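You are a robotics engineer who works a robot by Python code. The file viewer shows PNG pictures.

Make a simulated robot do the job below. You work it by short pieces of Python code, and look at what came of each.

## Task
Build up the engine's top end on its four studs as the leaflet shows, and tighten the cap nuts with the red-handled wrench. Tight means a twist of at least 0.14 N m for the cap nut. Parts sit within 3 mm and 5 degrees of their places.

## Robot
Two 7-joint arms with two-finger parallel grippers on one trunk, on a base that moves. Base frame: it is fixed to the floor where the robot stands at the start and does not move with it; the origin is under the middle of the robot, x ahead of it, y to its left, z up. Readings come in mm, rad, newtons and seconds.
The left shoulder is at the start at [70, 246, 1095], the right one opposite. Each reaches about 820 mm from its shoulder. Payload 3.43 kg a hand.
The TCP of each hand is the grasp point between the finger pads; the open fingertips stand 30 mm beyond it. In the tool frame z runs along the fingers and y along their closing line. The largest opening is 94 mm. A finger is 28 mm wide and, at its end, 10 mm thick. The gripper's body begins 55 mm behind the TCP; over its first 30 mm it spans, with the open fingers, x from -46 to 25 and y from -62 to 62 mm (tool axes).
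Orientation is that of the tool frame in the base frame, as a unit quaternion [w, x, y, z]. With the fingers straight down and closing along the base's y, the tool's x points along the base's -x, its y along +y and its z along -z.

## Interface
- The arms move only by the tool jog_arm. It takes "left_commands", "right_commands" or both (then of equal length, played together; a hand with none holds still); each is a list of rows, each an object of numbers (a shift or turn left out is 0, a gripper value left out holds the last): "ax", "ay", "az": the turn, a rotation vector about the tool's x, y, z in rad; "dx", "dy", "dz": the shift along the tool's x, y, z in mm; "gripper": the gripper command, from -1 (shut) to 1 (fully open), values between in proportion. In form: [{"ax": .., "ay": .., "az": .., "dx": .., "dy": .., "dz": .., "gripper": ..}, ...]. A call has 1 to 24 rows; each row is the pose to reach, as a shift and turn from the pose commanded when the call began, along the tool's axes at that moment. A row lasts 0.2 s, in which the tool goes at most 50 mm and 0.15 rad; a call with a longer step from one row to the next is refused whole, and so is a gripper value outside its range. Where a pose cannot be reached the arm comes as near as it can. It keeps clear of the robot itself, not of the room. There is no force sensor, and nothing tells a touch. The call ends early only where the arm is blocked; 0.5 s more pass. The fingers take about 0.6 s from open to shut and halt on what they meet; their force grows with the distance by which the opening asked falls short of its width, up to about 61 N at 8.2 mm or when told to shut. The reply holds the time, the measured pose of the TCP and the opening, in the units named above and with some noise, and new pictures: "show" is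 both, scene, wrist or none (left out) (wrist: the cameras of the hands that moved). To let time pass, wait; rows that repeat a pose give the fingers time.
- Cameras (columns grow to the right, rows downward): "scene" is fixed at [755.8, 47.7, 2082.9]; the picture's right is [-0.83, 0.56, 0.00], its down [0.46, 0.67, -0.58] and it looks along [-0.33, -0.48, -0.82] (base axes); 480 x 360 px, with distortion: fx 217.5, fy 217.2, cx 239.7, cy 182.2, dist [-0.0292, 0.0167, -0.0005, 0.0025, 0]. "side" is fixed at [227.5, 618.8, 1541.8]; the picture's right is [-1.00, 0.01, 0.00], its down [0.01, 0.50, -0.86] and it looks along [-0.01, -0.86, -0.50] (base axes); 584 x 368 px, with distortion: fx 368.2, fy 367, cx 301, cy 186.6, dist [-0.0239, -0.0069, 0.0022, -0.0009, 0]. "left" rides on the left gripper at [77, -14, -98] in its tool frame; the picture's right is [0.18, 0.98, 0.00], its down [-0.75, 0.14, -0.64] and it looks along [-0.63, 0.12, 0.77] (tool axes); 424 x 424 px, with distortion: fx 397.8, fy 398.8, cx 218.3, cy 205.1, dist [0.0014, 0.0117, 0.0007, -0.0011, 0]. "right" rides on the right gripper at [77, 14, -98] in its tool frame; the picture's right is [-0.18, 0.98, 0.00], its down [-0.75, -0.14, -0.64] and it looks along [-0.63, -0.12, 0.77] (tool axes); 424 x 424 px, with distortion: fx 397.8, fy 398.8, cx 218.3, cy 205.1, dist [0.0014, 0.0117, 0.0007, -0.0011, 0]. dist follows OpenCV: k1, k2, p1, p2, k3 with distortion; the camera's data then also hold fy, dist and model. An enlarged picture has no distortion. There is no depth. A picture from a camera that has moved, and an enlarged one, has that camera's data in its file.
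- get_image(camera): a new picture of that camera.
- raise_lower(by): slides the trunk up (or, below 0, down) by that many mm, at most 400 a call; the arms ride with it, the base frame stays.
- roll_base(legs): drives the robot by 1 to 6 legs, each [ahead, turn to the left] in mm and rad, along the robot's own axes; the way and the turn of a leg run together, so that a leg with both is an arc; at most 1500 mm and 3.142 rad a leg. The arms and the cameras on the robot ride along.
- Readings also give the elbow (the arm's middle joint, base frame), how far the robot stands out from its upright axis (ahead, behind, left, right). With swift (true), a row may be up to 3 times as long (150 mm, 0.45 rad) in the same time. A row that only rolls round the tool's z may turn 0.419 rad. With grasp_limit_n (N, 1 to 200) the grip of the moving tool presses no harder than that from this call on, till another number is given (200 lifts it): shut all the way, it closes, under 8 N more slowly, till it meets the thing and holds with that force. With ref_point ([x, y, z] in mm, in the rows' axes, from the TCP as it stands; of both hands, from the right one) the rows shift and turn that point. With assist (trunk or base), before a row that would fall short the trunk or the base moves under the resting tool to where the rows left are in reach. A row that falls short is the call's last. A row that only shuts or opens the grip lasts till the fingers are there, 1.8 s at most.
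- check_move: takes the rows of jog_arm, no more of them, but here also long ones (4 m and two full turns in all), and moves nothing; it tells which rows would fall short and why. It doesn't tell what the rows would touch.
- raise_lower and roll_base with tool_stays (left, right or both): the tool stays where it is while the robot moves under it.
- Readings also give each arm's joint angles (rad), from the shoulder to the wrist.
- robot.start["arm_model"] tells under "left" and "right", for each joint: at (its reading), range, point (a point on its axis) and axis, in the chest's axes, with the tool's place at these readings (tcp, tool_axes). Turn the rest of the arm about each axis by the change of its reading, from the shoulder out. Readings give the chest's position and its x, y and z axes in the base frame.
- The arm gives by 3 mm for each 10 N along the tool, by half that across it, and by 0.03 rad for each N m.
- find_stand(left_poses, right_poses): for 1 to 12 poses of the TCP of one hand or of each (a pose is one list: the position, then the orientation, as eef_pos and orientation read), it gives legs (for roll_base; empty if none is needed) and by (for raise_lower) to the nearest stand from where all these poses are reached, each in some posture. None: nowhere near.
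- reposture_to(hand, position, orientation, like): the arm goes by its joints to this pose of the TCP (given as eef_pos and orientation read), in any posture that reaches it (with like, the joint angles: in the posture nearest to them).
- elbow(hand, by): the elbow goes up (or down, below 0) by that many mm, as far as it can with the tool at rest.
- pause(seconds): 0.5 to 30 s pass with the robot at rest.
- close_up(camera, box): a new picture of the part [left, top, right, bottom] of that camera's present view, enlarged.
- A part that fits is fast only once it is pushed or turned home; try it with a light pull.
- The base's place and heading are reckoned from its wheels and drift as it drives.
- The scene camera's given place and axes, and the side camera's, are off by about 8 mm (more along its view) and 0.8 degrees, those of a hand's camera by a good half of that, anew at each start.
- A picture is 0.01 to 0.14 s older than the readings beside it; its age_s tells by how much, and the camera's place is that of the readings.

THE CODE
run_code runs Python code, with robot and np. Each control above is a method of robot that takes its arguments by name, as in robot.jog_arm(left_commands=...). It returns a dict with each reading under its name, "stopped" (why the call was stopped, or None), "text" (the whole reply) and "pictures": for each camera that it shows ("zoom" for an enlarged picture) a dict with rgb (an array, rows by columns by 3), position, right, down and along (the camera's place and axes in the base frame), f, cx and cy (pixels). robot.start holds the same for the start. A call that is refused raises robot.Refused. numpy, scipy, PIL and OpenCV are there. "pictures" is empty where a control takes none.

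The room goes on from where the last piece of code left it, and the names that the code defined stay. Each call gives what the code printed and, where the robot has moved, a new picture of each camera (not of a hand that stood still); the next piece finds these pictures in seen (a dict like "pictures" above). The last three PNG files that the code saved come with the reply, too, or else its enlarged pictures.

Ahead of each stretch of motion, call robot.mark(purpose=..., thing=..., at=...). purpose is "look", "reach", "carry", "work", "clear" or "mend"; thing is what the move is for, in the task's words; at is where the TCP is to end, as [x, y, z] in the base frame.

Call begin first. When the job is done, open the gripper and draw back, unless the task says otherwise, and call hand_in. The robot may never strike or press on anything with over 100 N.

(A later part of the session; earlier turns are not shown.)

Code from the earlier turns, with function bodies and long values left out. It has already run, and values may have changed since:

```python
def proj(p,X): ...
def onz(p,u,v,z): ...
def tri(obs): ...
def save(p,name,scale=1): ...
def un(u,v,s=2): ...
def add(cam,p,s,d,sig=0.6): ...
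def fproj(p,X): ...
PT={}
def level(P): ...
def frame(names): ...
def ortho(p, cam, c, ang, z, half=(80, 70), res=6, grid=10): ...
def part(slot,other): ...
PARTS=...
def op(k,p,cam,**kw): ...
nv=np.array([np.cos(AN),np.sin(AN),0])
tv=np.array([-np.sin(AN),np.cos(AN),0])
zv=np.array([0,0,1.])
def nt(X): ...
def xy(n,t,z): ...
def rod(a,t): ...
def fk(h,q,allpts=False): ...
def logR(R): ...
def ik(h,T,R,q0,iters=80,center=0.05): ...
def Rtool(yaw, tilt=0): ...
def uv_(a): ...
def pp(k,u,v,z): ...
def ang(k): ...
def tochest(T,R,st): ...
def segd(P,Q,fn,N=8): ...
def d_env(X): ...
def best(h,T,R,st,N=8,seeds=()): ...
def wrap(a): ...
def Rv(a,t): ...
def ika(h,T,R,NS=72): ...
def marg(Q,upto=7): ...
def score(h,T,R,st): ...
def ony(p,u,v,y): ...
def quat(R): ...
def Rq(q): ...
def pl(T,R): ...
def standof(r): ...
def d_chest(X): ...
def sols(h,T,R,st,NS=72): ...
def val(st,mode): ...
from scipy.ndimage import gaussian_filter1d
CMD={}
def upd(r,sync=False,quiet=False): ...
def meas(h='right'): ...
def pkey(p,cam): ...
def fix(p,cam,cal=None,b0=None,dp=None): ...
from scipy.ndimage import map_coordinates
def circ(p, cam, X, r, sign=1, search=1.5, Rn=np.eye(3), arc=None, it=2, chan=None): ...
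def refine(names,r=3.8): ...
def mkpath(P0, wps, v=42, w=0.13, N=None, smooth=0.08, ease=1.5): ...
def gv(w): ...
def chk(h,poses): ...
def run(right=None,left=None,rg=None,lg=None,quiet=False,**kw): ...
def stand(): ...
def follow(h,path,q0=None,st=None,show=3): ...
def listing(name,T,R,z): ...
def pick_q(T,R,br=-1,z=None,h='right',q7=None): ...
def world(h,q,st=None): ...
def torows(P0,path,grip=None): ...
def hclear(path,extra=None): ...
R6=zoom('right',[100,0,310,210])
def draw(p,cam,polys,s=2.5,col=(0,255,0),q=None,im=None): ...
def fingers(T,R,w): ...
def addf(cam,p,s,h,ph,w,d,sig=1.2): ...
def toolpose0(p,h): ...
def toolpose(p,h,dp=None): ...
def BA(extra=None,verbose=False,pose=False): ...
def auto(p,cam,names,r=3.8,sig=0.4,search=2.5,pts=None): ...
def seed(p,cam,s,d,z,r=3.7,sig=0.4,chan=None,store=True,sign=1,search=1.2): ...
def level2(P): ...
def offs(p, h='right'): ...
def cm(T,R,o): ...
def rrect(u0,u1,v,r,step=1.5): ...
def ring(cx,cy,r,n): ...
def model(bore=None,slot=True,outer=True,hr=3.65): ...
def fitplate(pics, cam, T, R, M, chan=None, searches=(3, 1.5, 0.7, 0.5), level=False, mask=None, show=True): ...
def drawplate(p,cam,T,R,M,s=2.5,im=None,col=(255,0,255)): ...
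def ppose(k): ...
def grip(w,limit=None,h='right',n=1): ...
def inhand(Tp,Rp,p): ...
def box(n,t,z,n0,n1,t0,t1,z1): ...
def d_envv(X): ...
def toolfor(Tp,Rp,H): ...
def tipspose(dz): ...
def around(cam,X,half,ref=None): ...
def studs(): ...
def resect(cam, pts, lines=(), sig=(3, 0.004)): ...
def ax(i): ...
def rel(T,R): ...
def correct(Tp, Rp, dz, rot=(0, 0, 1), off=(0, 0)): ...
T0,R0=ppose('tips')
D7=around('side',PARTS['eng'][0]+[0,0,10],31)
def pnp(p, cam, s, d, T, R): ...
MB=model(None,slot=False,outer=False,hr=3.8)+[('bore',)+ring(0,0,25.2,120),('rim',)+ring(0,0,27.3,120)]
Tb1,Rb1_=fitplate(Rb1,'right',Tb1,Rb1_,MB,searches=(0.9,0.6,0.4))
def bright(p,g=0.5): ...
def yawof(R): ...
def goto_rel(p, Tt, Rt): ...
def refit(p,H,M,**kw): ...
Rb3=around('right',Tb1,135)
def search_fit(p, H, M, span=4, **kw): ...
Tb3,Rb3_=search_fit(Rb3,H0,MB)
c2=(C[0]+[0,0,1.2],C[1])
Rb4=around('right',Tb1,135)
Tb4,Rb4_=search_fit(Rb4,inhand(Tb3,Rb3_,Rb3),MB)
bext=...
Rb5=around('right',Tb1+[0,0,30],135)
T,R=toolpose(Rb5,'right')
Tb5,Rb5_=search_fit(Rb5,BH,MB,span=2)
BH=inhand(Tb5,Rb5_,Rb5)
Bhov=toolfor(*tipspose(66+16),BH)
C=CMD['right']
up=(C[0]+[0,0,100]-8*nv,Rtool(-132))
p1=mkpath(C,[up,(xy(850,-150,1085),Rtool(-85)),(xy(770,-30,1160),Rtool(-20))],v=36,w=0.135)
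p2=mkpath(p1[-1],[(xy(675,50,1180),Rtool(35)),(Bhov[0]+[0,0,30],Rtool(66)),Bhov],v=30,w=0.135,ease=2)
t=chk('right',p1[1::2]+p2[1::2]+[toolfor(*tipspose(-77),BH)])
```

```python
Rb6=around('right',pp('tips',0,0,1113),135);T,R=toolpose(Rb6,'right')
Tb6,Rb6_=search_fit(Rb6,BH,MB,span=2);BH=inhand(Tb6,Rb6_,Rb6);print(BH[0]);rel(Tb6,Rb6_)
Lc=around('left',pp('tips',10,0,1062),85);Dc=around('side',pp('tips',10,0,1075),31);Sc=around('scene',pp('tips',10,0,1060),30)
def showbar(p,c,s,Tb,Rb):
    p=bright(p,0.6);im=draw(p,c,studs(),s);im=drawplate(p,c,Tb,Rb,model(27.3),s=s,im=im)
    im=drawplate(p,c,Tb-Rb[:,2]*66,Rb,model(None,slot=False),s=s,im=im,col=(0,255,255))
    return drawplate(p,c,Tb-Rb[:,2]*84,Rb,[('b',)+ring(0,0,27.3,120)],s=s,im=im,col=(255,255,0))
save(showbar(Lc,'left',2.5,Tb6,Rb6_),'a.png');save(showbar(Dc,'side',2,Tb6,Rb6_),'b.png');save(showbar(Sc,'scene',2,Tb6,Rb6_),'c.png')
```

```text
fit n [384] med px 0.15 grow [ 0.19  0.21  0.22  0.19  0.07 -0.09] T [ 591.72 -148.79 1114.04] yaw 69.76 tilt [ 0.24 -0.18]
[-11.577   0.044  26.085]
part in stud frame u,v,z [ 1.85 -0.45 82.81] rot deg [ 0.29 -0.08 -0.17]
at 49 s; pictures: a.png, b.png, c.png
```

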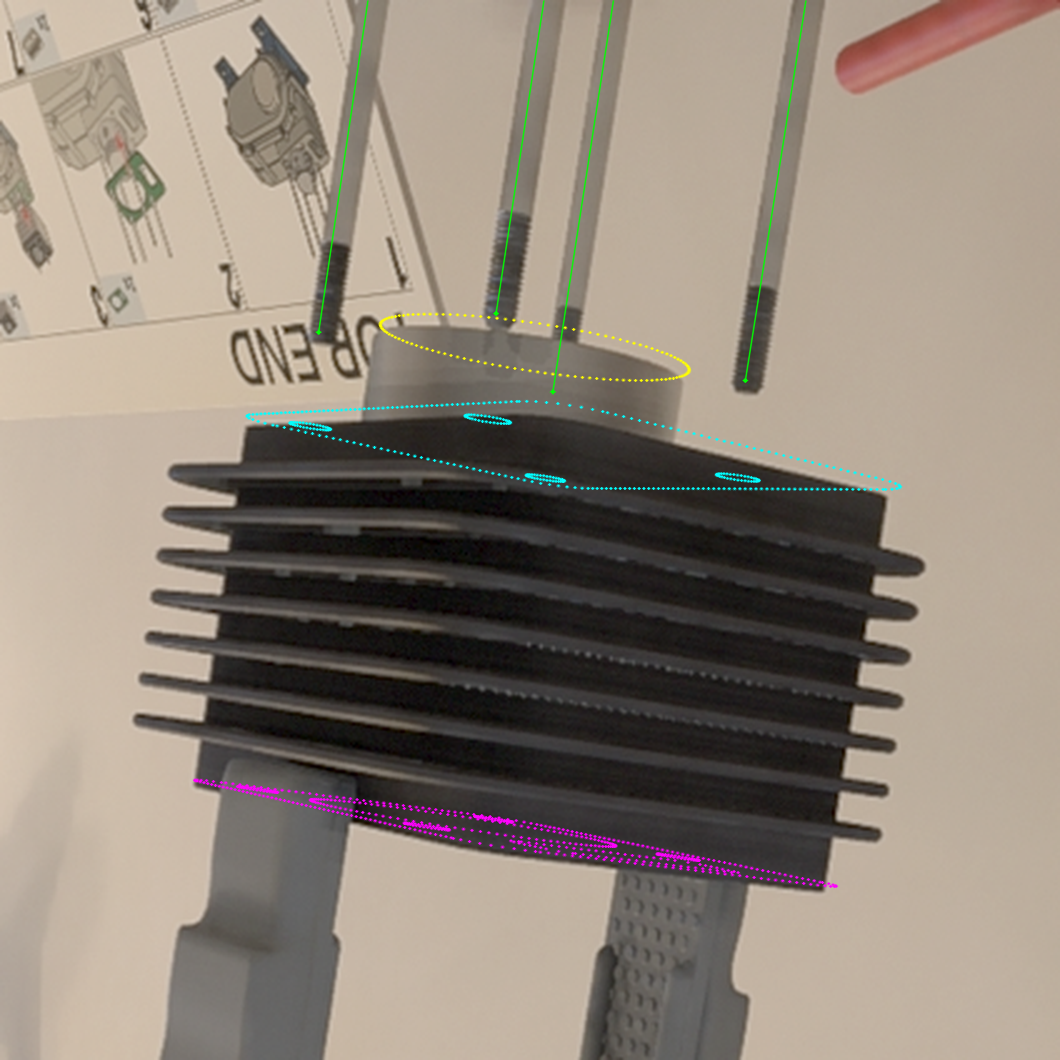

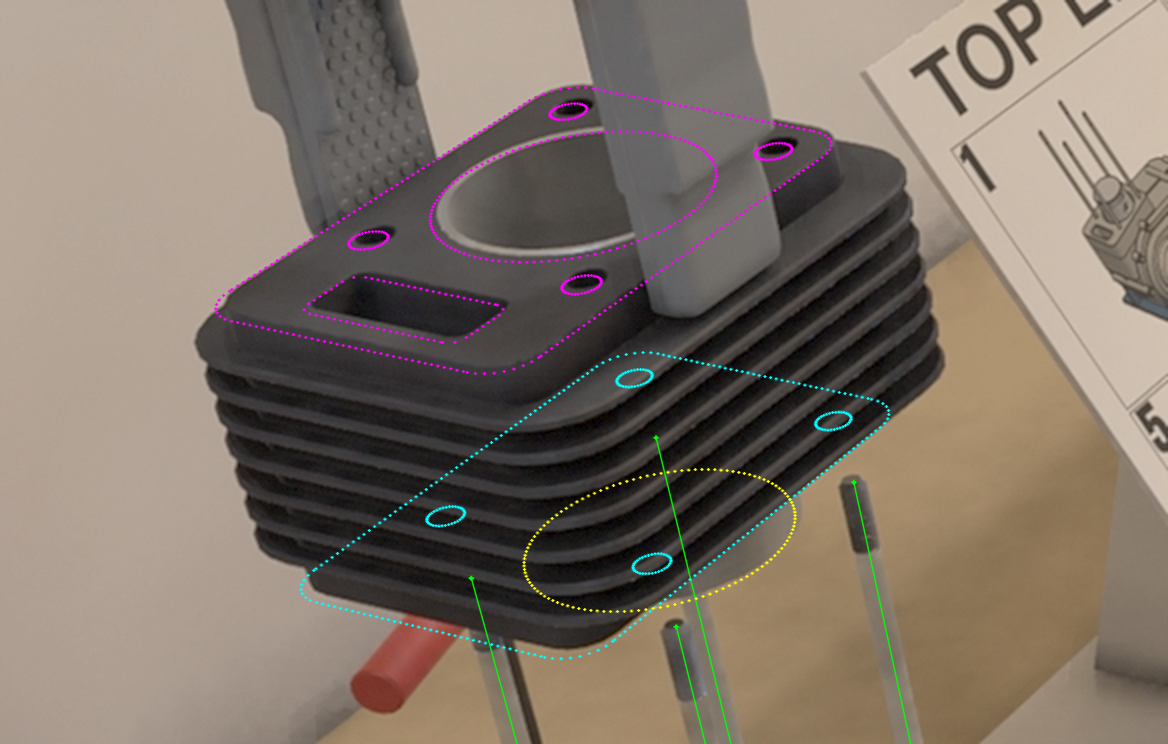

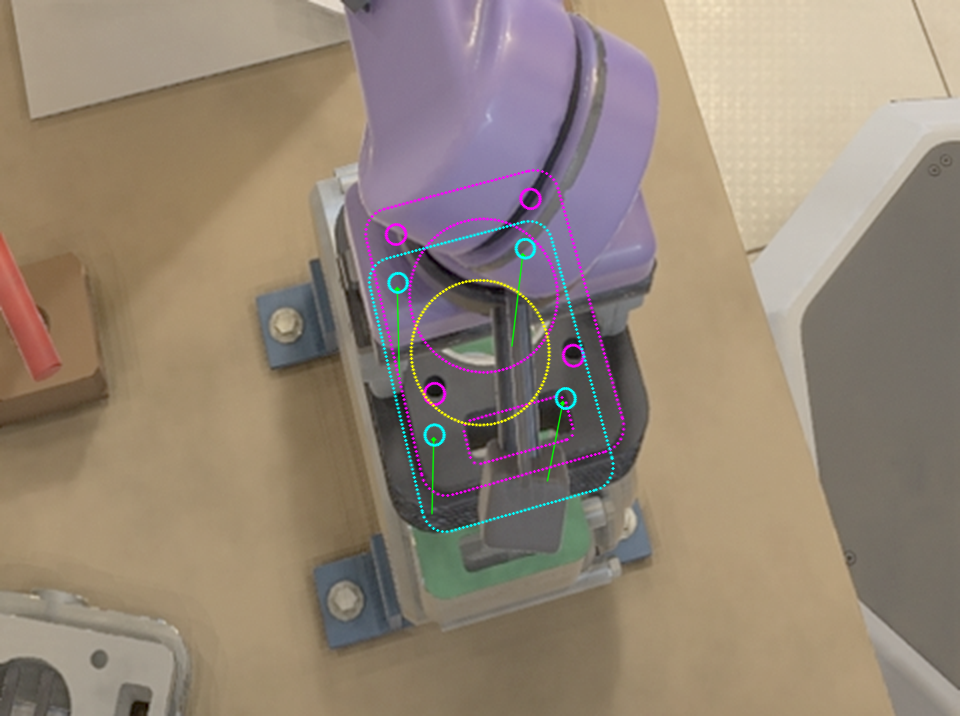

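```python
def prof(p,q,X,n=None):
    g=np.sqrt(p['rgb'].astype(float))*16;uv=fproj(q,X)
    v=np.stack([map_coordinates(g[...,k],[uv[:,1],uv[:,0]],order=3,mode='nearest') for k in range(3)])
    ok=uv.min()>1 and uv[:,0].max()<g.shape[1]-2 and uv[:,1].max()<g.shape[0]-2
    px=np.linalg.norm(uv[-1]-uv[0])/(len(X)-1)
    return np.sqrt((gaussian_filter1d(v,max(1,0.7/px),axis=1,order=1)**2).sum(0))/px,uv,ok
def resect_studs(p,cam='left',tips=(1,2,3),zs=(-4,-8,-12,-24,-32,-40,-50,-60),which=(1,2,3,4),S=3.0):
    for it in range(2):
        q=fix(p,cam);lines=[];pts=[]
        for i in which:
            t=PT['t%d'%i];d=t-q['position'];s_=np.cross(zv,d);s_/=np.linalg.norm(s_)
            for z in zs:
                ss=np.arange(-(S+3),S+3.001,0.05);g,uv,ok=prof(p,q,t+[0,0,z]+ss[:,None]*s_)
                if not ok: continue
                best=max(((np.sqrt(g[:-k]*g[k:]).max(),k) for k in range(108,125,2)));k=best[1];j=np.sqrt(g[:-k]*g[k:]).argmax()
                if best[0]>4: lines.append((p,*ax(i),*(uv[j]+uv[j+k])/2,0.5))
            if i in tips:
                ss=np.arange(-S,S+.001,0.05);g,uv,ok=prof(p,q,t+ss[:,None]*zv);el=abs(d[2])/np.linalg.norm(d)
                j=np.nonzero(g>0.6*g.max())[0][-1];j=max(0,j-12)+g[max(0,j-12):j+1].argmax()
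                if ok: pts.append((i,uv[j],2.0*el/np.sqrt(1-el*el)))
        L=lines+[(p,PT['t%d'%i]+[0,0,e]-5*np.cross(zv,PT['t%d'%i]-q['position'])/400,PT['t%d'%i]+[0,0,e]+5*np.cross(zv,PT['t%d'%i]-q['position'])/400,*uv,0.4) for i,uv,e in pts]
        resect(cam,[],L,sig=(1.5,0.002));S=1.0
resect_studs(Lc,zs=(-6,-10,-14,-24,-32,-40,-50),tips=(2,3))
def sil(T,R,cam_pos,z,u0,u1,v,r):
    # the two silhouette points of a rounded rectangle at height z of the part
    P,N=rrect(u0,u1,v,r,0.2);X=T+np.c_[P,np.full(len(P),z)]@R.T;d=X-cam_pos;a=np.unwrap(np.arctan2(d[:,1],d[:,0]))
    return X[a.argmin()],X[a.argmax()]
def sil_meas(p,cam,T,R,items,S=2.5):
    q=fix(p,cam);out=[]
    for it in items:
        for side,X in enumerate(sil(T,R,q['position'],*it)):
            d=X-q['position'];s_=np.cross(zv,d);s_/=np.linalg.norm(s_);ss=np.arange(-S,S+.001,0.05)
            g,uv,ok=prof(p,q,X+ss[:,None]*s_);out.append((it,side,ss[g.argmax()],g.max()))
    return out
mS=lambda P,gi,p: np.ones(len(P),bool)
Tside,Rside=fitplate([Dc,Sc],['side','scene'],Tb6+rod(zv,PARTS['tips'][1])@[-2.5,0,0],Rb6_,model(None,slot=True,outer=False,hr=3.9)+[('rim',)+ring(0,0,27.25,120)],searches=(1.6,1.2,0.9),level=True)
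rel(Tside,Rside)
items=[(z,-39.3,63.3,37.2,9) for z in (-3,-6,-60,-62)]+[(z,-27.3,27.3,27.3,27.29) for z in (-72,-76,-80)]
for it,side,o,gm in sil_meas(Lc,'left',Tside,Rside,items): print(it[0],side,round(o,2),round(gm))
save(showbar(Lc,'left',2.5,Tside,Rside),'a.png');save(showbar(Dc,'side',2,Tside,Rside),'b.png');save(showbar(Sc,'scene',2,Tside,Rside),'c.png')
```

```text
resect left [-0.56  1.86 -0.96] [ 0.06  0.01 -0.07] res 0.27
resect left [-0.46  2.18 -0.94] [ 0.04  0.05 -0.09] res 0.21
fit n [294, 253] med px 0.27 grow [-0.01 -0.13 -0.13 -0.11  0.07  0.06] T [ 590.95 -150.57 1114.36] yaw 69.9 tilt [ 0.39 -0.16]
part in stud frame u,v,z [-0.08 -0.34 83.13] rot deg [ 0.43 -0.02 -0.03]
-3 0 0.1 80
-3 1 -0.7 96
-6 0 0.1 80
-6 1 -0.6 91
-60 0 0.25 88
-60 1 -0.6 100
-62 0 0.3 89
-62 1 -0.55 96
-72 0 -0.45 54
-72 1 0.4 3
-76 0 -0.6 46
-76 1 0.2 29
-80 0 -1.65 92
-80 1 0.2 26
at 49 s; pictures: a.png, b.png, c.png
```

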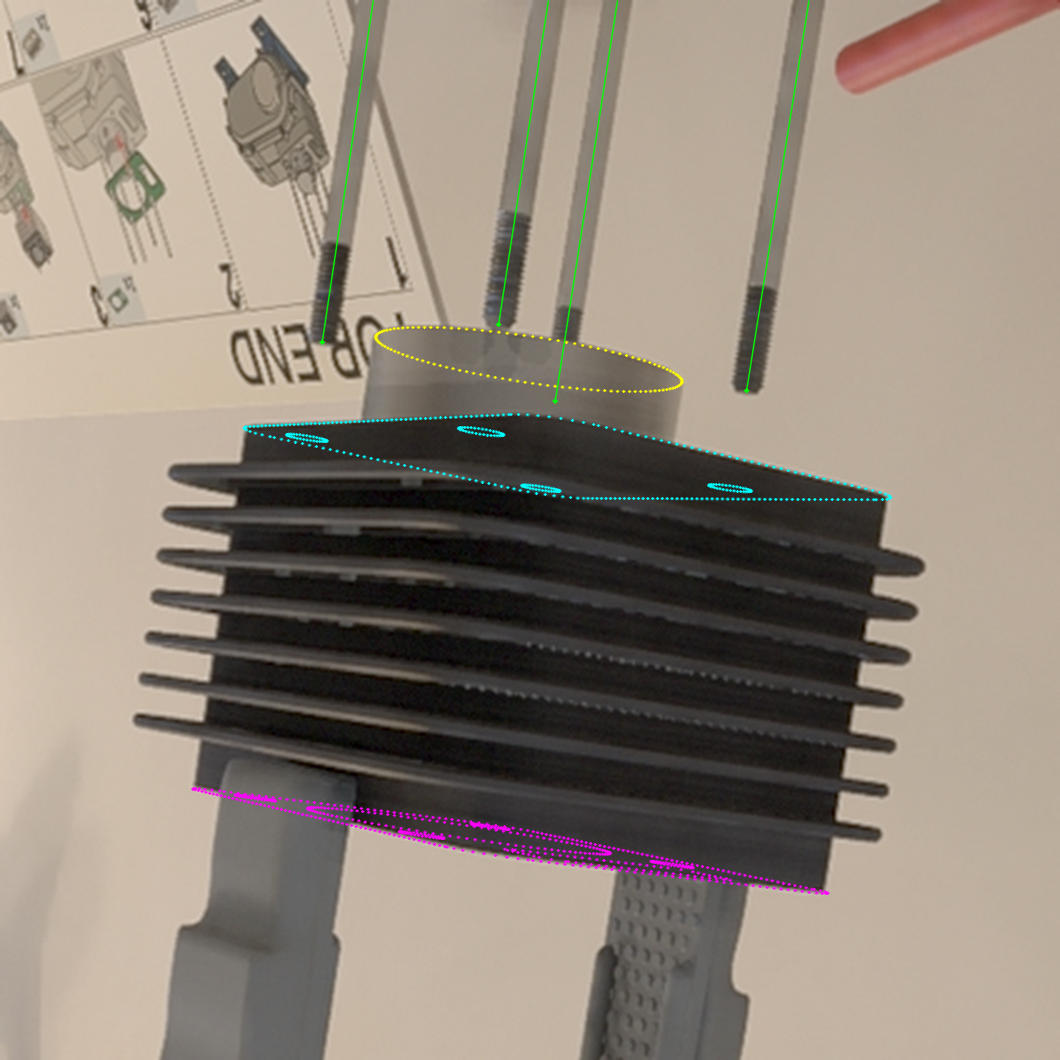

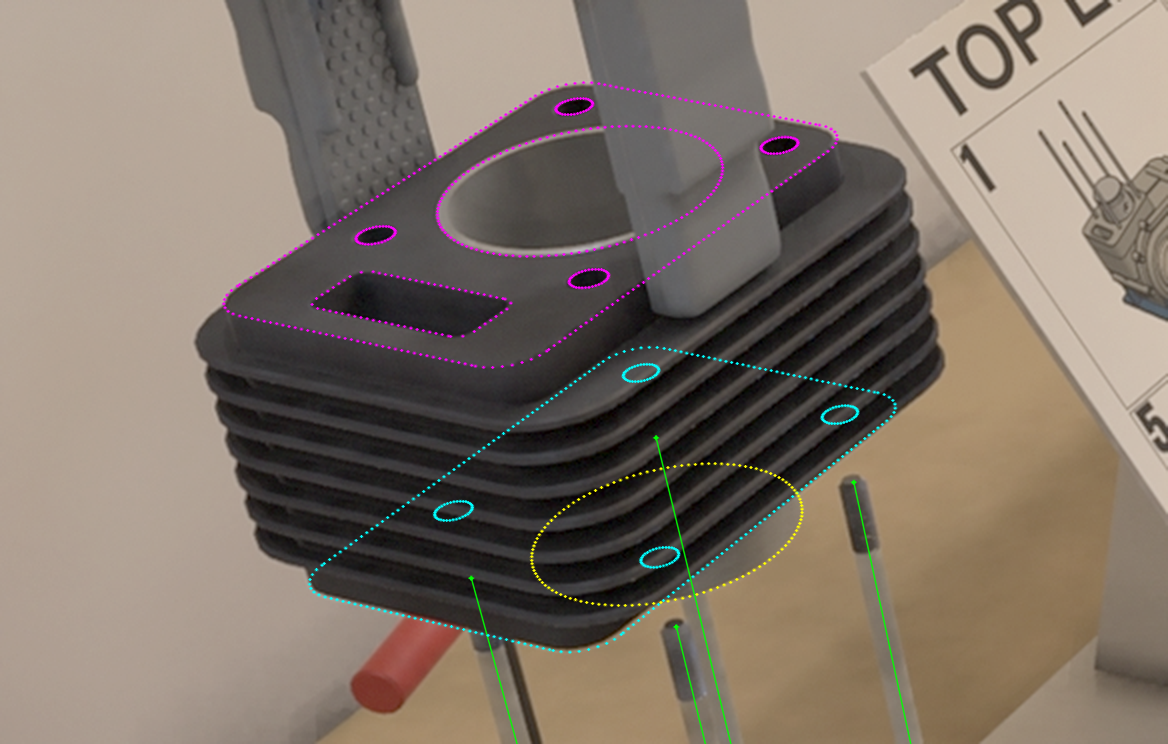

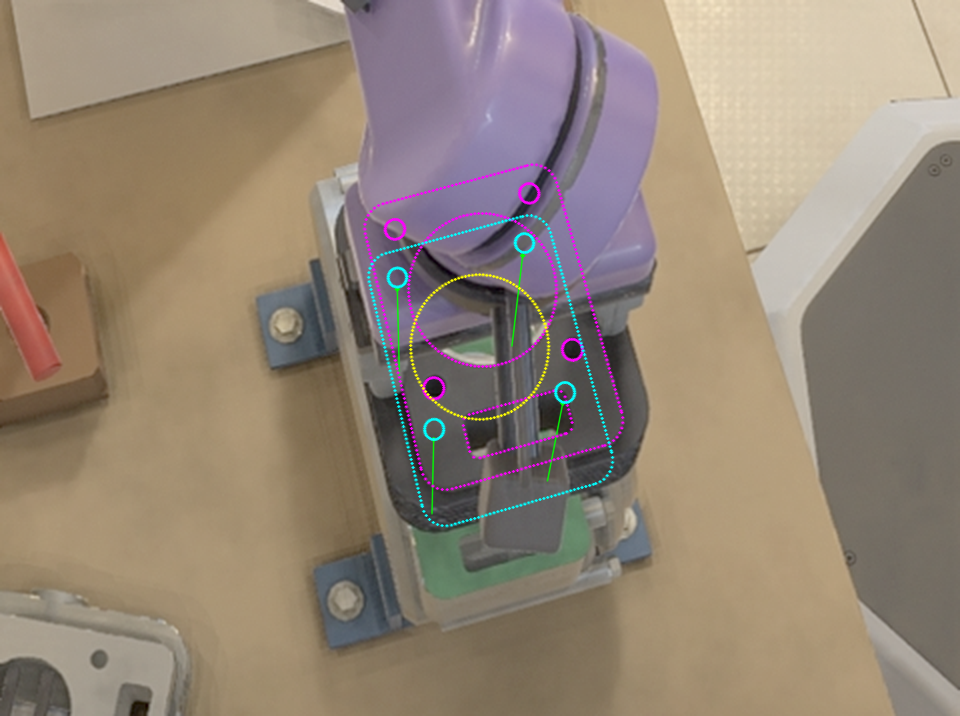

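```python
def measure_top(Tp,Rp,M,searches=(1.6,1.2,0.9)):
    D=around('side',Tp+10*tv-[0,0,30],31);S=around('scene',Tp,30)
    T,R=fitplate([D,S],['side','scene'],Tp,Rp,M,searches=searches,level=True);rel(T,R);return T,R,D,S
MBs=model(None,slot=True,outer=False,hr=3.9)+[('rim',)+ring(0,0,27.25,120)]
tgt=correct(Tside,Rside,69.2,rot=(0.8,0.8,1))
r=run(right=mkpath(CMD['right'],[tgt],N=3))
Ts2,Rs2,Dc,Sc=measure_top(*tipspose(69.2),MBs)
Lc=around('left',pp('tips',10,0,1050),85);resect_studs(Lc,zs=(-10,-14,-24,-32,-40,-50),tips=())
print([(it[0],side,round(o,2)) for it,side,o,gm in sil_meas(Lc,'left',Ts2,Rs2,items)])
save(showbar(Lc,'left',2.5,Ts2,Rs2),'a.png');save(showbar(Dc,'side',2,Ts2,Rs2),'b.png')
```

```text
right t 50.3 pos [ 594.8 -138.6 1126.6] err [0.8 0.9 1.2] rot err deg [-0.01  0.09  0.09] w 73.7 q [2.187, 1.122, 1.127, 2.206, 1.264, 1.833, -0.541] elbow nt [ 585. -262. 1325.] chest z 1250.3
fit n [292, 256] med px 0.23 grow [-0.05 -0.16 -0.15 -0.08  0.1   0.06] T [ 589.97 -150.83 1100.59] yaw 70.02 tilt [-0. -0.]
part in stud frame u,v,z [-0.67  0.49 69.36] rot deg [ 0.   -0.    0.09]
resect left [-0.41  1.73  0.  ] [ 0.    0.06 -0.07] res 1.86
resect left [-0.7   1.85  0.  ] [ 0.01  0.   -0.05] res [ 1.9 -0.1 -0.6 -0.3  0.   0.3 -0.5 -0.2 -0.2 -0.1 -0.3 -0.  -0.1  0.1 -0.5 -0.   0.5  0.3  2.3  0.1 -0.1 -0.1]
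[(-3, 0, np.float64(0.05)), (-3, 1, np.float64(-0.75)), (-6, 0, np.float64(0.05)), (-6, 1, np.float64(-0.8)), (-60, 0, np.float64(-1.45)), (-60, 1, np.float64(-0.6)), (-62, 0, np.float64(0.2)), (-62, 1, np.float64(-0.6)), (-72, 0, np.float64(-2.1)), (-72, 1, np.float64(2.1)), (-76, 0, np.float64(-0.65)), (-76, 1, np.float64(0.05)), (-80, 0, np.float64(-0.55)), (-80, 1, np.float64(0.1))]
at 50 s; pictures: scene, right, side, a.png, b.png
```

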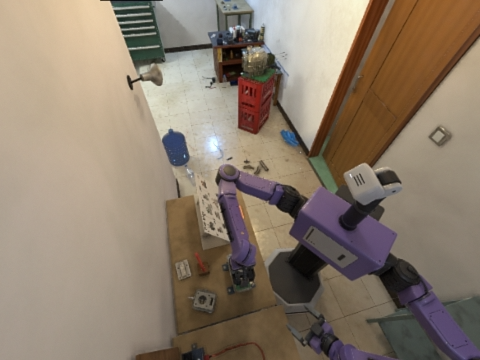

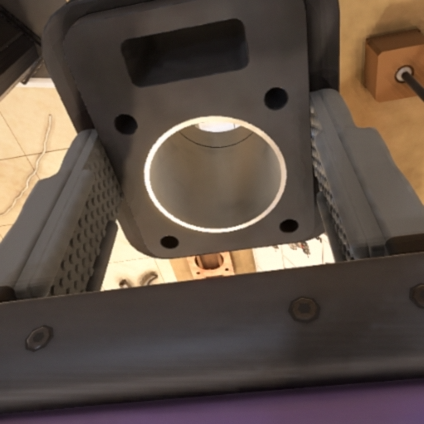

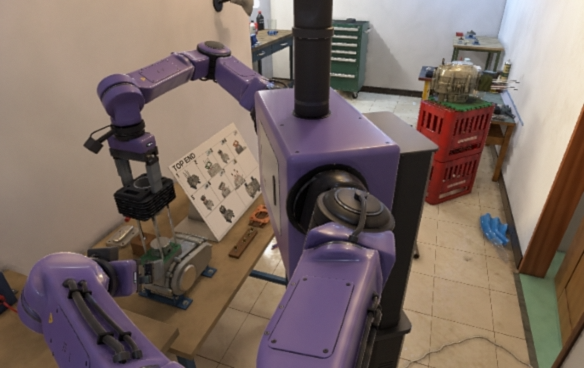

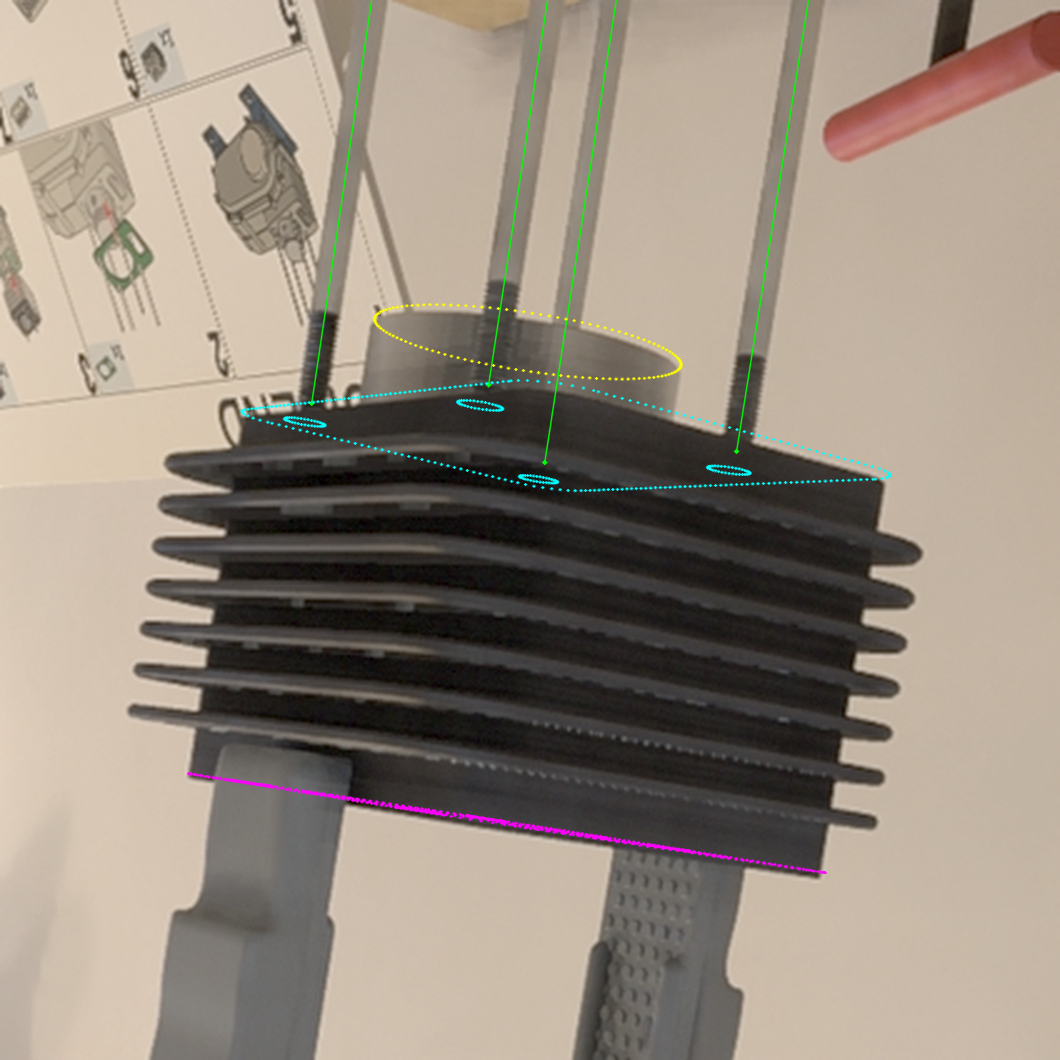

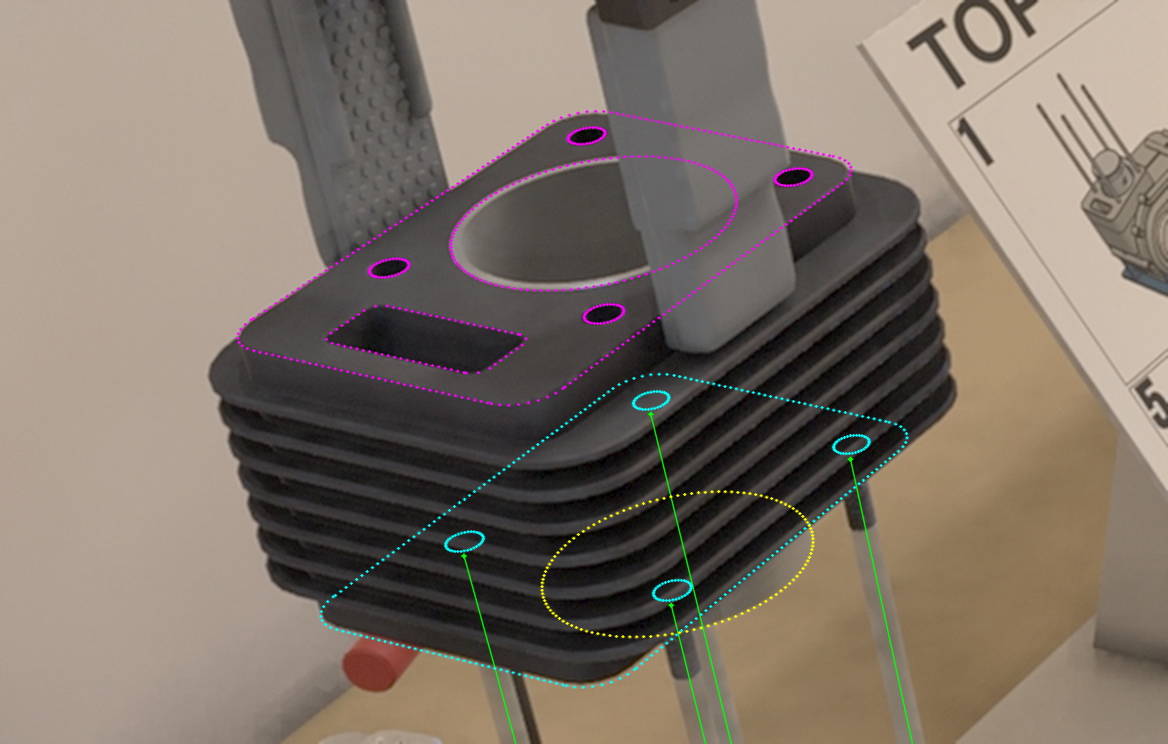

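```python
C=CMD['right'];d=R0@np.array([0.75,-0.55,0])
r=run(right=[(C[0]+d-[0,0,z],C[1]) for z in (0.8,3,6,10,15)])
Ts3,Rs3,Dc,Sc=measure_top(*tipspose(54.4),MBs)
save(showbar(Dc,'side',2,Ts3,Rs3),'b.png')
Rb7=around('right',Ts3,135);T,R=toolpose(Rb7,'right');Tb7,Rb7_=search_fit(Rb7,BH,MB,span=2);H2=inhand(Tb7,Rb7_,Rb7);print(H2[0]-BH[0],np.degrees(logR(H2[1]@BH[1].T)))
```

```text
right t 51.6 pos [ 595.6 -140.1 1109.8] err [ 0.8 -1.1 -0.6] rot err deg [0.02 0.25 0.09] w 73.7 q [2.155, 1.122, 1.11, 2.211, 1.248, 1.791, -0.518] elbow nt [ 591. -262. 1321.] chest z 1250.3
fit n [293, 236] med px 0.24 grow [-0.03 -0.14 -0.2  -0.13  0.09  0.06] T [ 591.16 -150.31 1084.68] yaw 69.92 tilt [ 0. -0.]
part in stud frame u,v,z [ 0.23 -0.45 53.45] rot deg [ 0.    0.   -0.01]
fit n [384] med px 0.11 grow [ 0.21  0.2   0.23  0.21  0.09 -0.09] T [ 593.18 -149.73 1083.56] yaw 69.87 tilt [-0.09  0.02]
[-0.028  0.004 -0.006] [0.003 0.002 0.001]
at 52 s; pictures: scene, right, side, b.png
```

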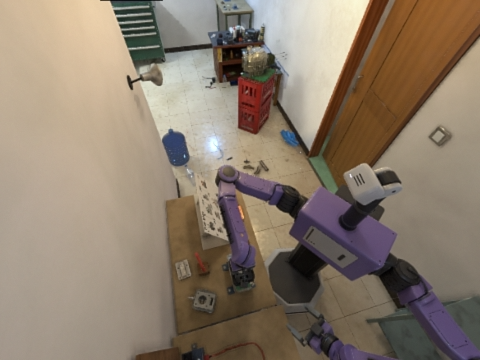

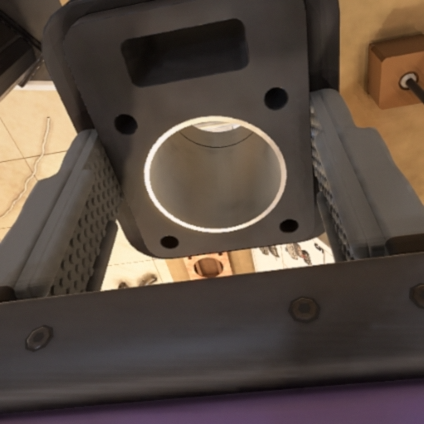

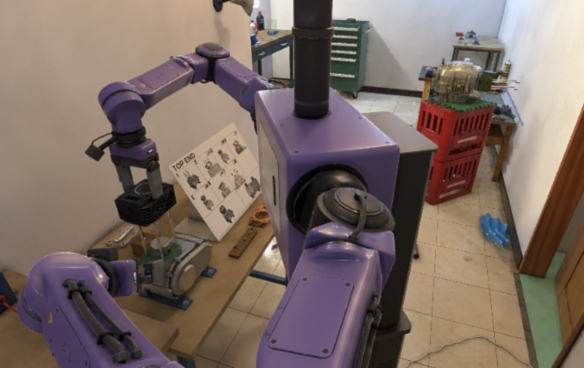

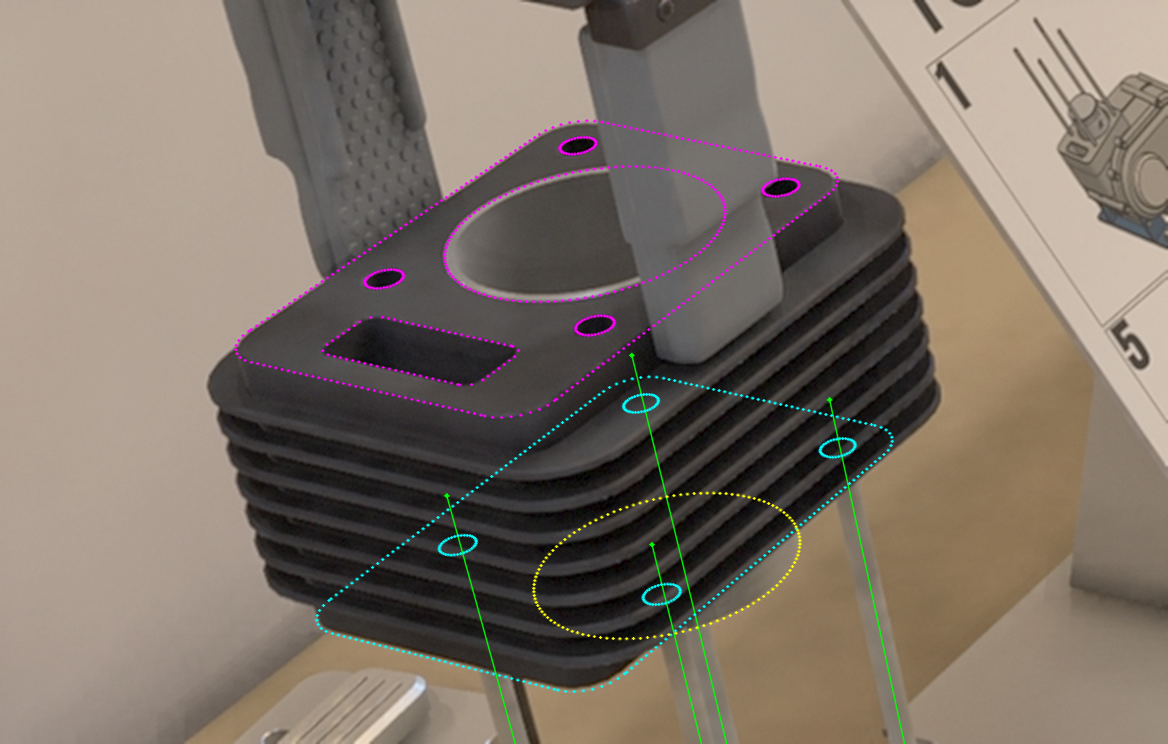

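```python
Xp,rp,ep=circ(R6,'right',pp('eng',0,0,914),23.5,sign=0,search=2.5);Xq,rq,eq=circ(D7,'side',pp('eng',0,0,914),23.5,sign=0,search=2.5)
uv1=fproj(fix(R6,'right'),Xp)[0];uv2=fproj(fix(D7,'side'),Xq)[0]
Xpis,e=tri([(fix(R6,'right'),*uv1),(fix(D7,'side'),*uv2)]);print('piston',R0.T@(Xpis-T0),Xpis,e,rp,rq)
C=CMD['right'];d=R0@np.array([-0.2,0.3,0])
zt=Xpis[2]+84+5;dz=Ts3[2]-zt;print(dz)
r=run(right=mkpath(C,[(C[0]+d-[0,0,dz],C[1])],v=13))
Ts4,Rs4,Dc,Sc=measure_top(*tipspose(zt-T0[2]),MBs)
save(showbar(Dc,'side',2,Ts4,Rs4),'b.png')
Rb7=around('right',Ts4,135);T,R=toolpose(Rb7,'right');Tb7,Rb7_=search_fit(Rb7,BH,MB,span=2);H2=inhand(Tb7,Rb7_,Rb7);print(H2[0]-BH[0],np.degrees(logR(H2[1]@BH[1].T)));save(Rb7,'a.png',2.5)
```

```text
piston [   0.091   -0.089 -115.74 ] [ 590.776 -150.317  915.49 ] [0.13510143955133536, 0.13510143955160028] 24.137207879989848 25.00874212621749
80.1890175358717
right t 53.6 pos [ 594.3 -140.  1030. ] err [-0.1 -0.9 -0.2] rot err deg [-0.1   0.03  0.09] w 73.7 q [1.944, 1.127, 1.072, 2.229, 1.114, 1.606, -0.401] elbow nt [ 595. -253. 1294.] chest z 1252.4
fit n [273, 235] med px 0.16 grow [ 0.    0.07 -1.9   0.31  0.05 -0.16] T [ 590.04 -151.13 1004.07] yaw 70.16 tilt [-0.    0.23]
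part in stud frame u,v,z [ -0.92   0.32 -27.16] rot deg [-0.08  0.22  0.23]
fit n [380] med px 0.12 grow [ 0.38  0.4   0.23  0.4  -0.   -0.19] T [ 591.06 -149.82 1004.67] yaw 69.99 tilt [-0.23 -0.07]
[ 0.364  0.086 -0.555] [ 0.033  0.062 -0.016]
at 54 s; pictures: scene, right, side, b.png, a.png
```

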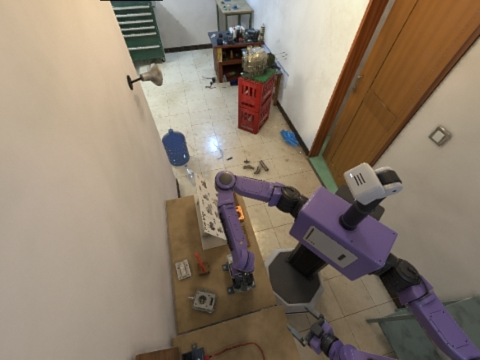

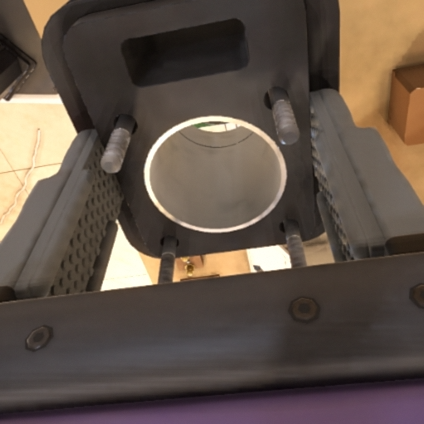

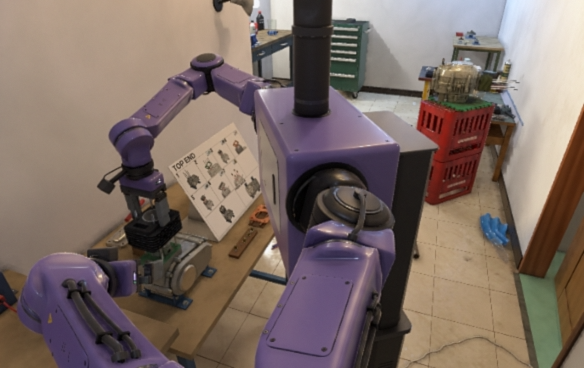

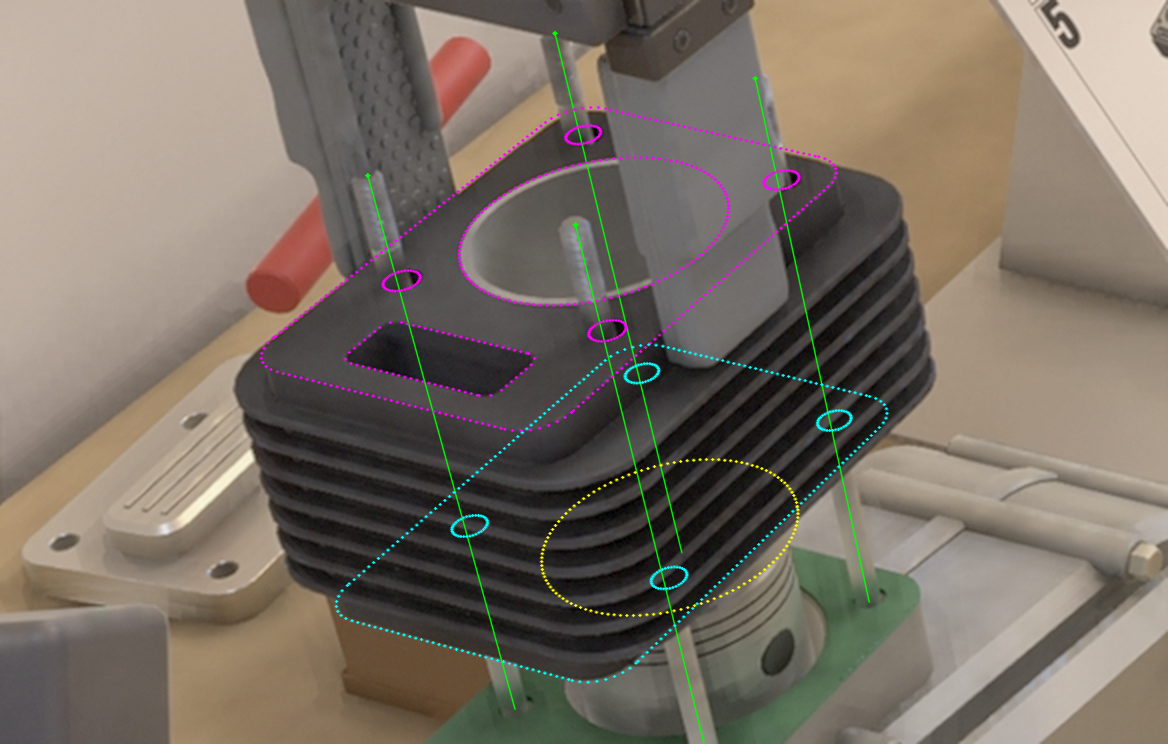

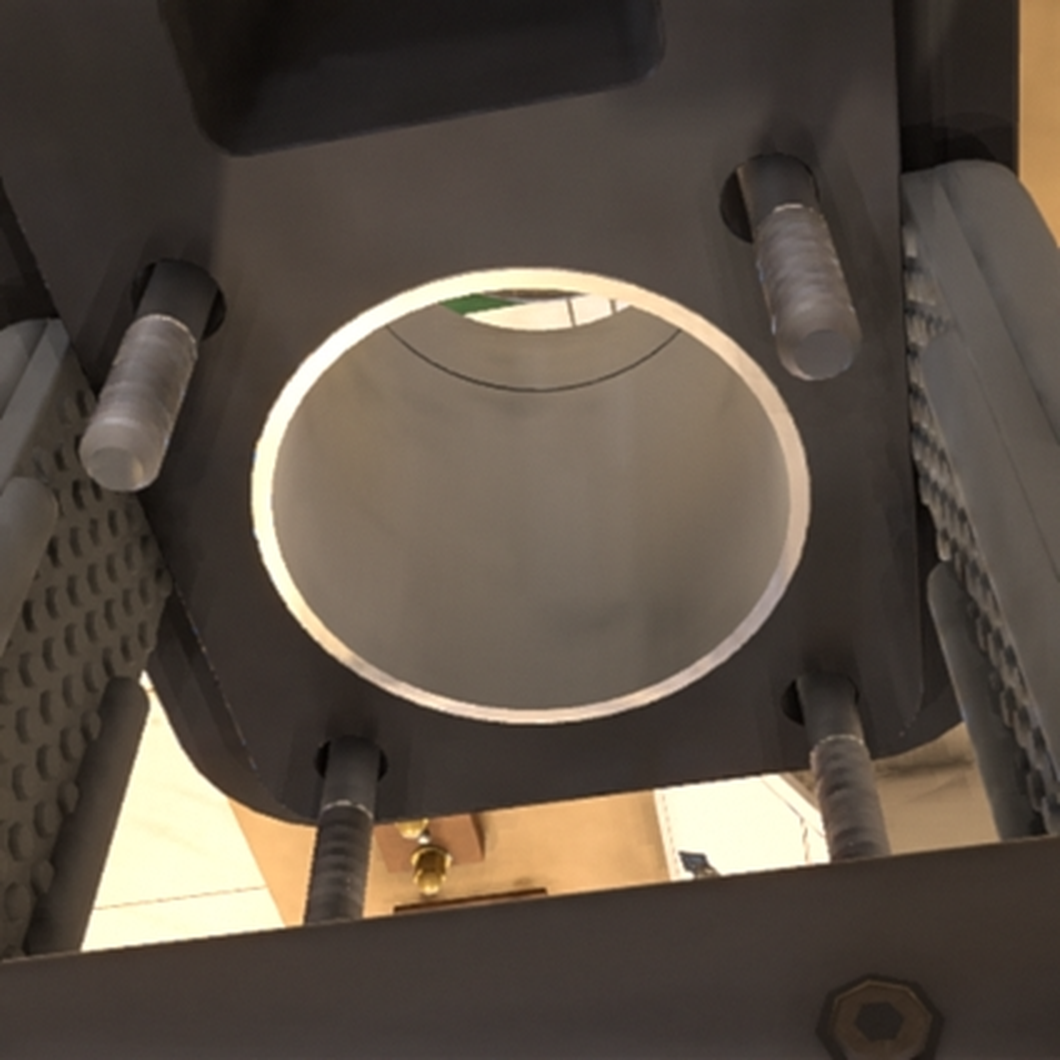

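```python
C=CMD['right'];d=R0@np.array([0.8,-0.3,0])
r=run(right=[(C[0]+d-[0,0,z],C[1]) for z in (1,4,8,13,19,24)])
Ts5,Rs5,Dc,Sc=measure_top(*tipspose(-27.2-24),MBs)
save(showbar(Dc,'side',2,Ts5,Rs5),'b.png')
Rb7=around('right',Ts5,135);save(Rb7,'a.png',2.5)
```

```text
right t 55.3 pos [ 594.6 -138.3 1007.2] err [-0.4  0.1  1. ] rot err deg [-0.13 -0.13  0.09] w 73.7 q [1.897, 1.114, 1.049, 2.22, 1.08, 1.545, -0.361] elbow nt [ 603. -254. 1287.] chest z 1252.3
fit n [272, 202] med px 0.19 grow [ 0.02 -0.1   0.02 -0.01  0.05 -0.02] T [ 590.01 -150.36  981.45] yaw 69.93 tilt [-0.  0.]
part in stud frame u,v,z [ -0.21   0.62 -49.78] rot deg [-0.  0. -0.]
at 55 s; pictures: scene, right, side, b.png, a.png
```

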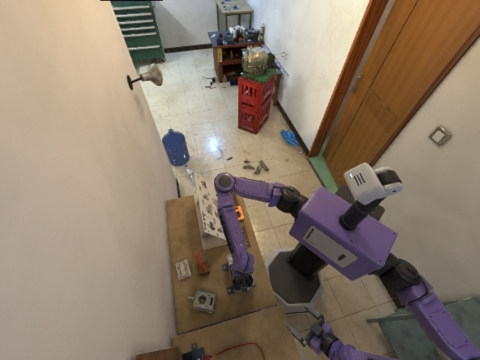

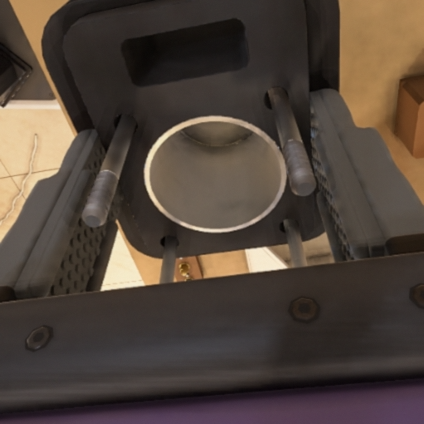

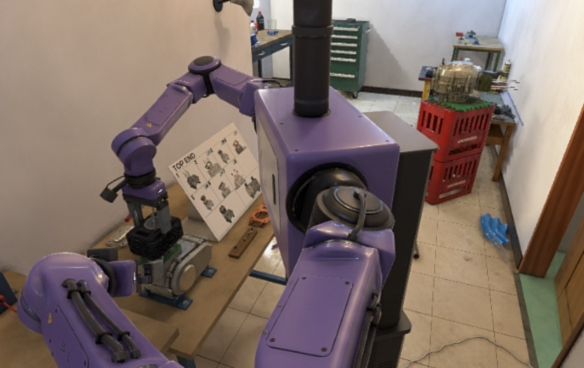

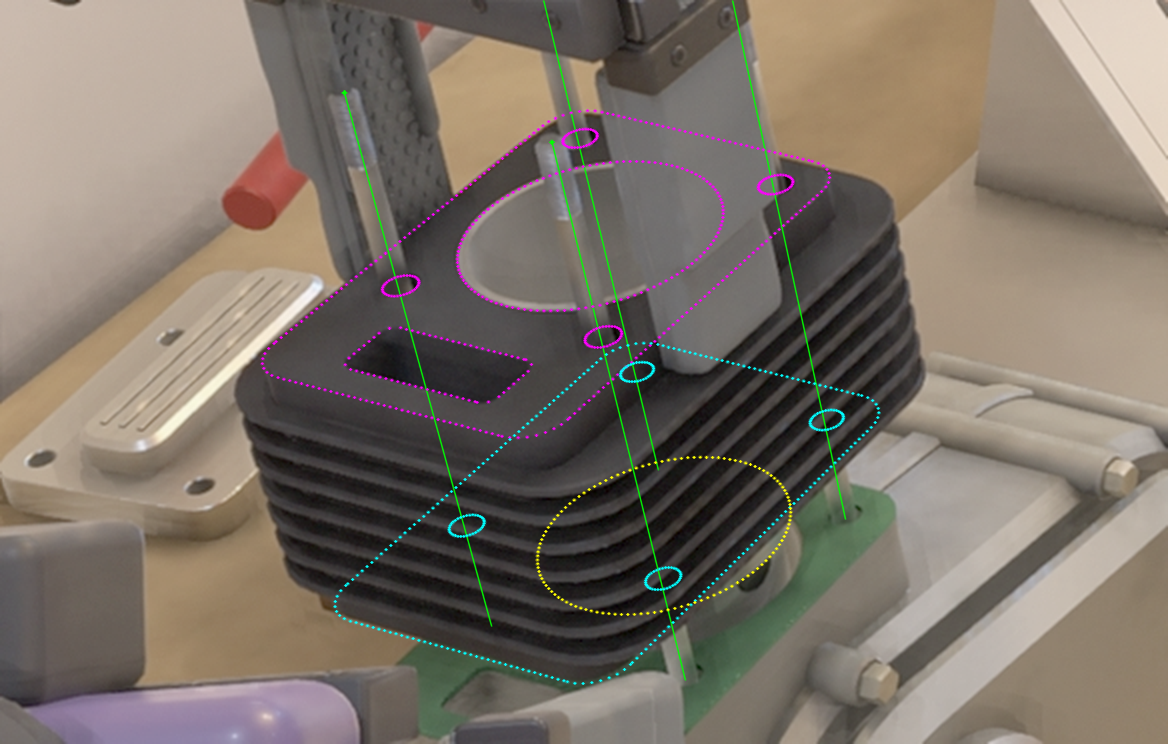

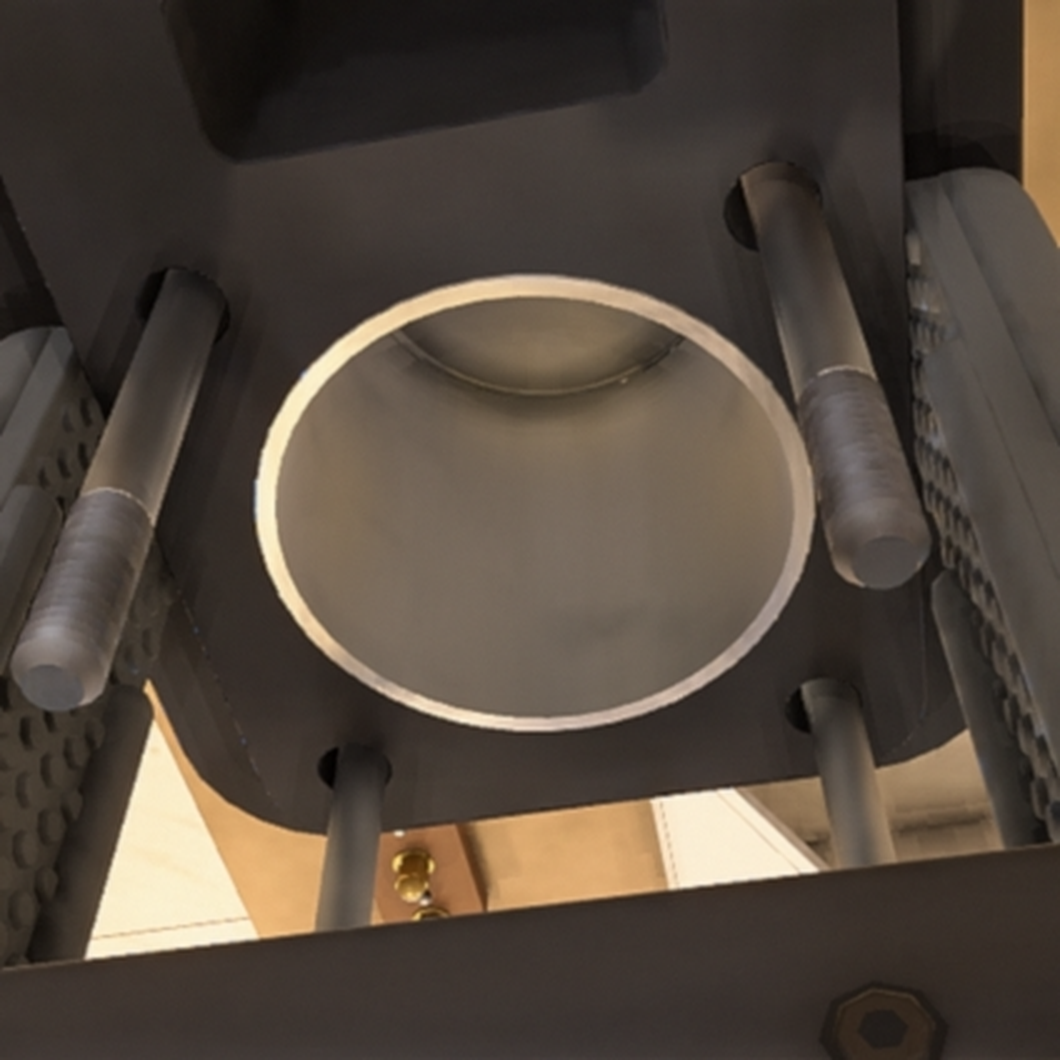

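```python
C=CMD['right'];d=R0@np.array([0.2,-0.6,0])
r=run(right=[(C[0]+d-[0,0,z],C[1]) for z in (3,8,14,20,25,27.5)])
Ts6,Rs6,Dc,Sc=measure_top(*tipspose(-77.2),MBs)
save(bright(Dc,0.6),'b.png',2)
Lc=around('left',pp('tips',10,0,1000),90);save(bright(Lc,0.7),'a.png',2.5)
```

```text
right t 56.7 pos [ 595.2 -139.4  980.1] err [-0.4 -0.9  1.4] rot err deg [ 0.18  0.22 -0.01] w 73.7 q [1.838, 1.094, 1.023, 2.194, 1.054, 1.475, -0.328] elbow nt [ 602. -245. 1278.] chest z 1252.3
fit n [268, 209] med px 0.18 grow [-0.18  0.06 -0.07 -0.04  0.04  0.  ] T [ 590.23 -150.55  954.29] yaw 69.9 tilt [-0.  0.]
part in stud frame u,v,z [ -0.31   0.35 -76.94] rot deg [-0.    0.   -0.03]
at 57 s; pictures: scene, right, side, b.png, a.png
```

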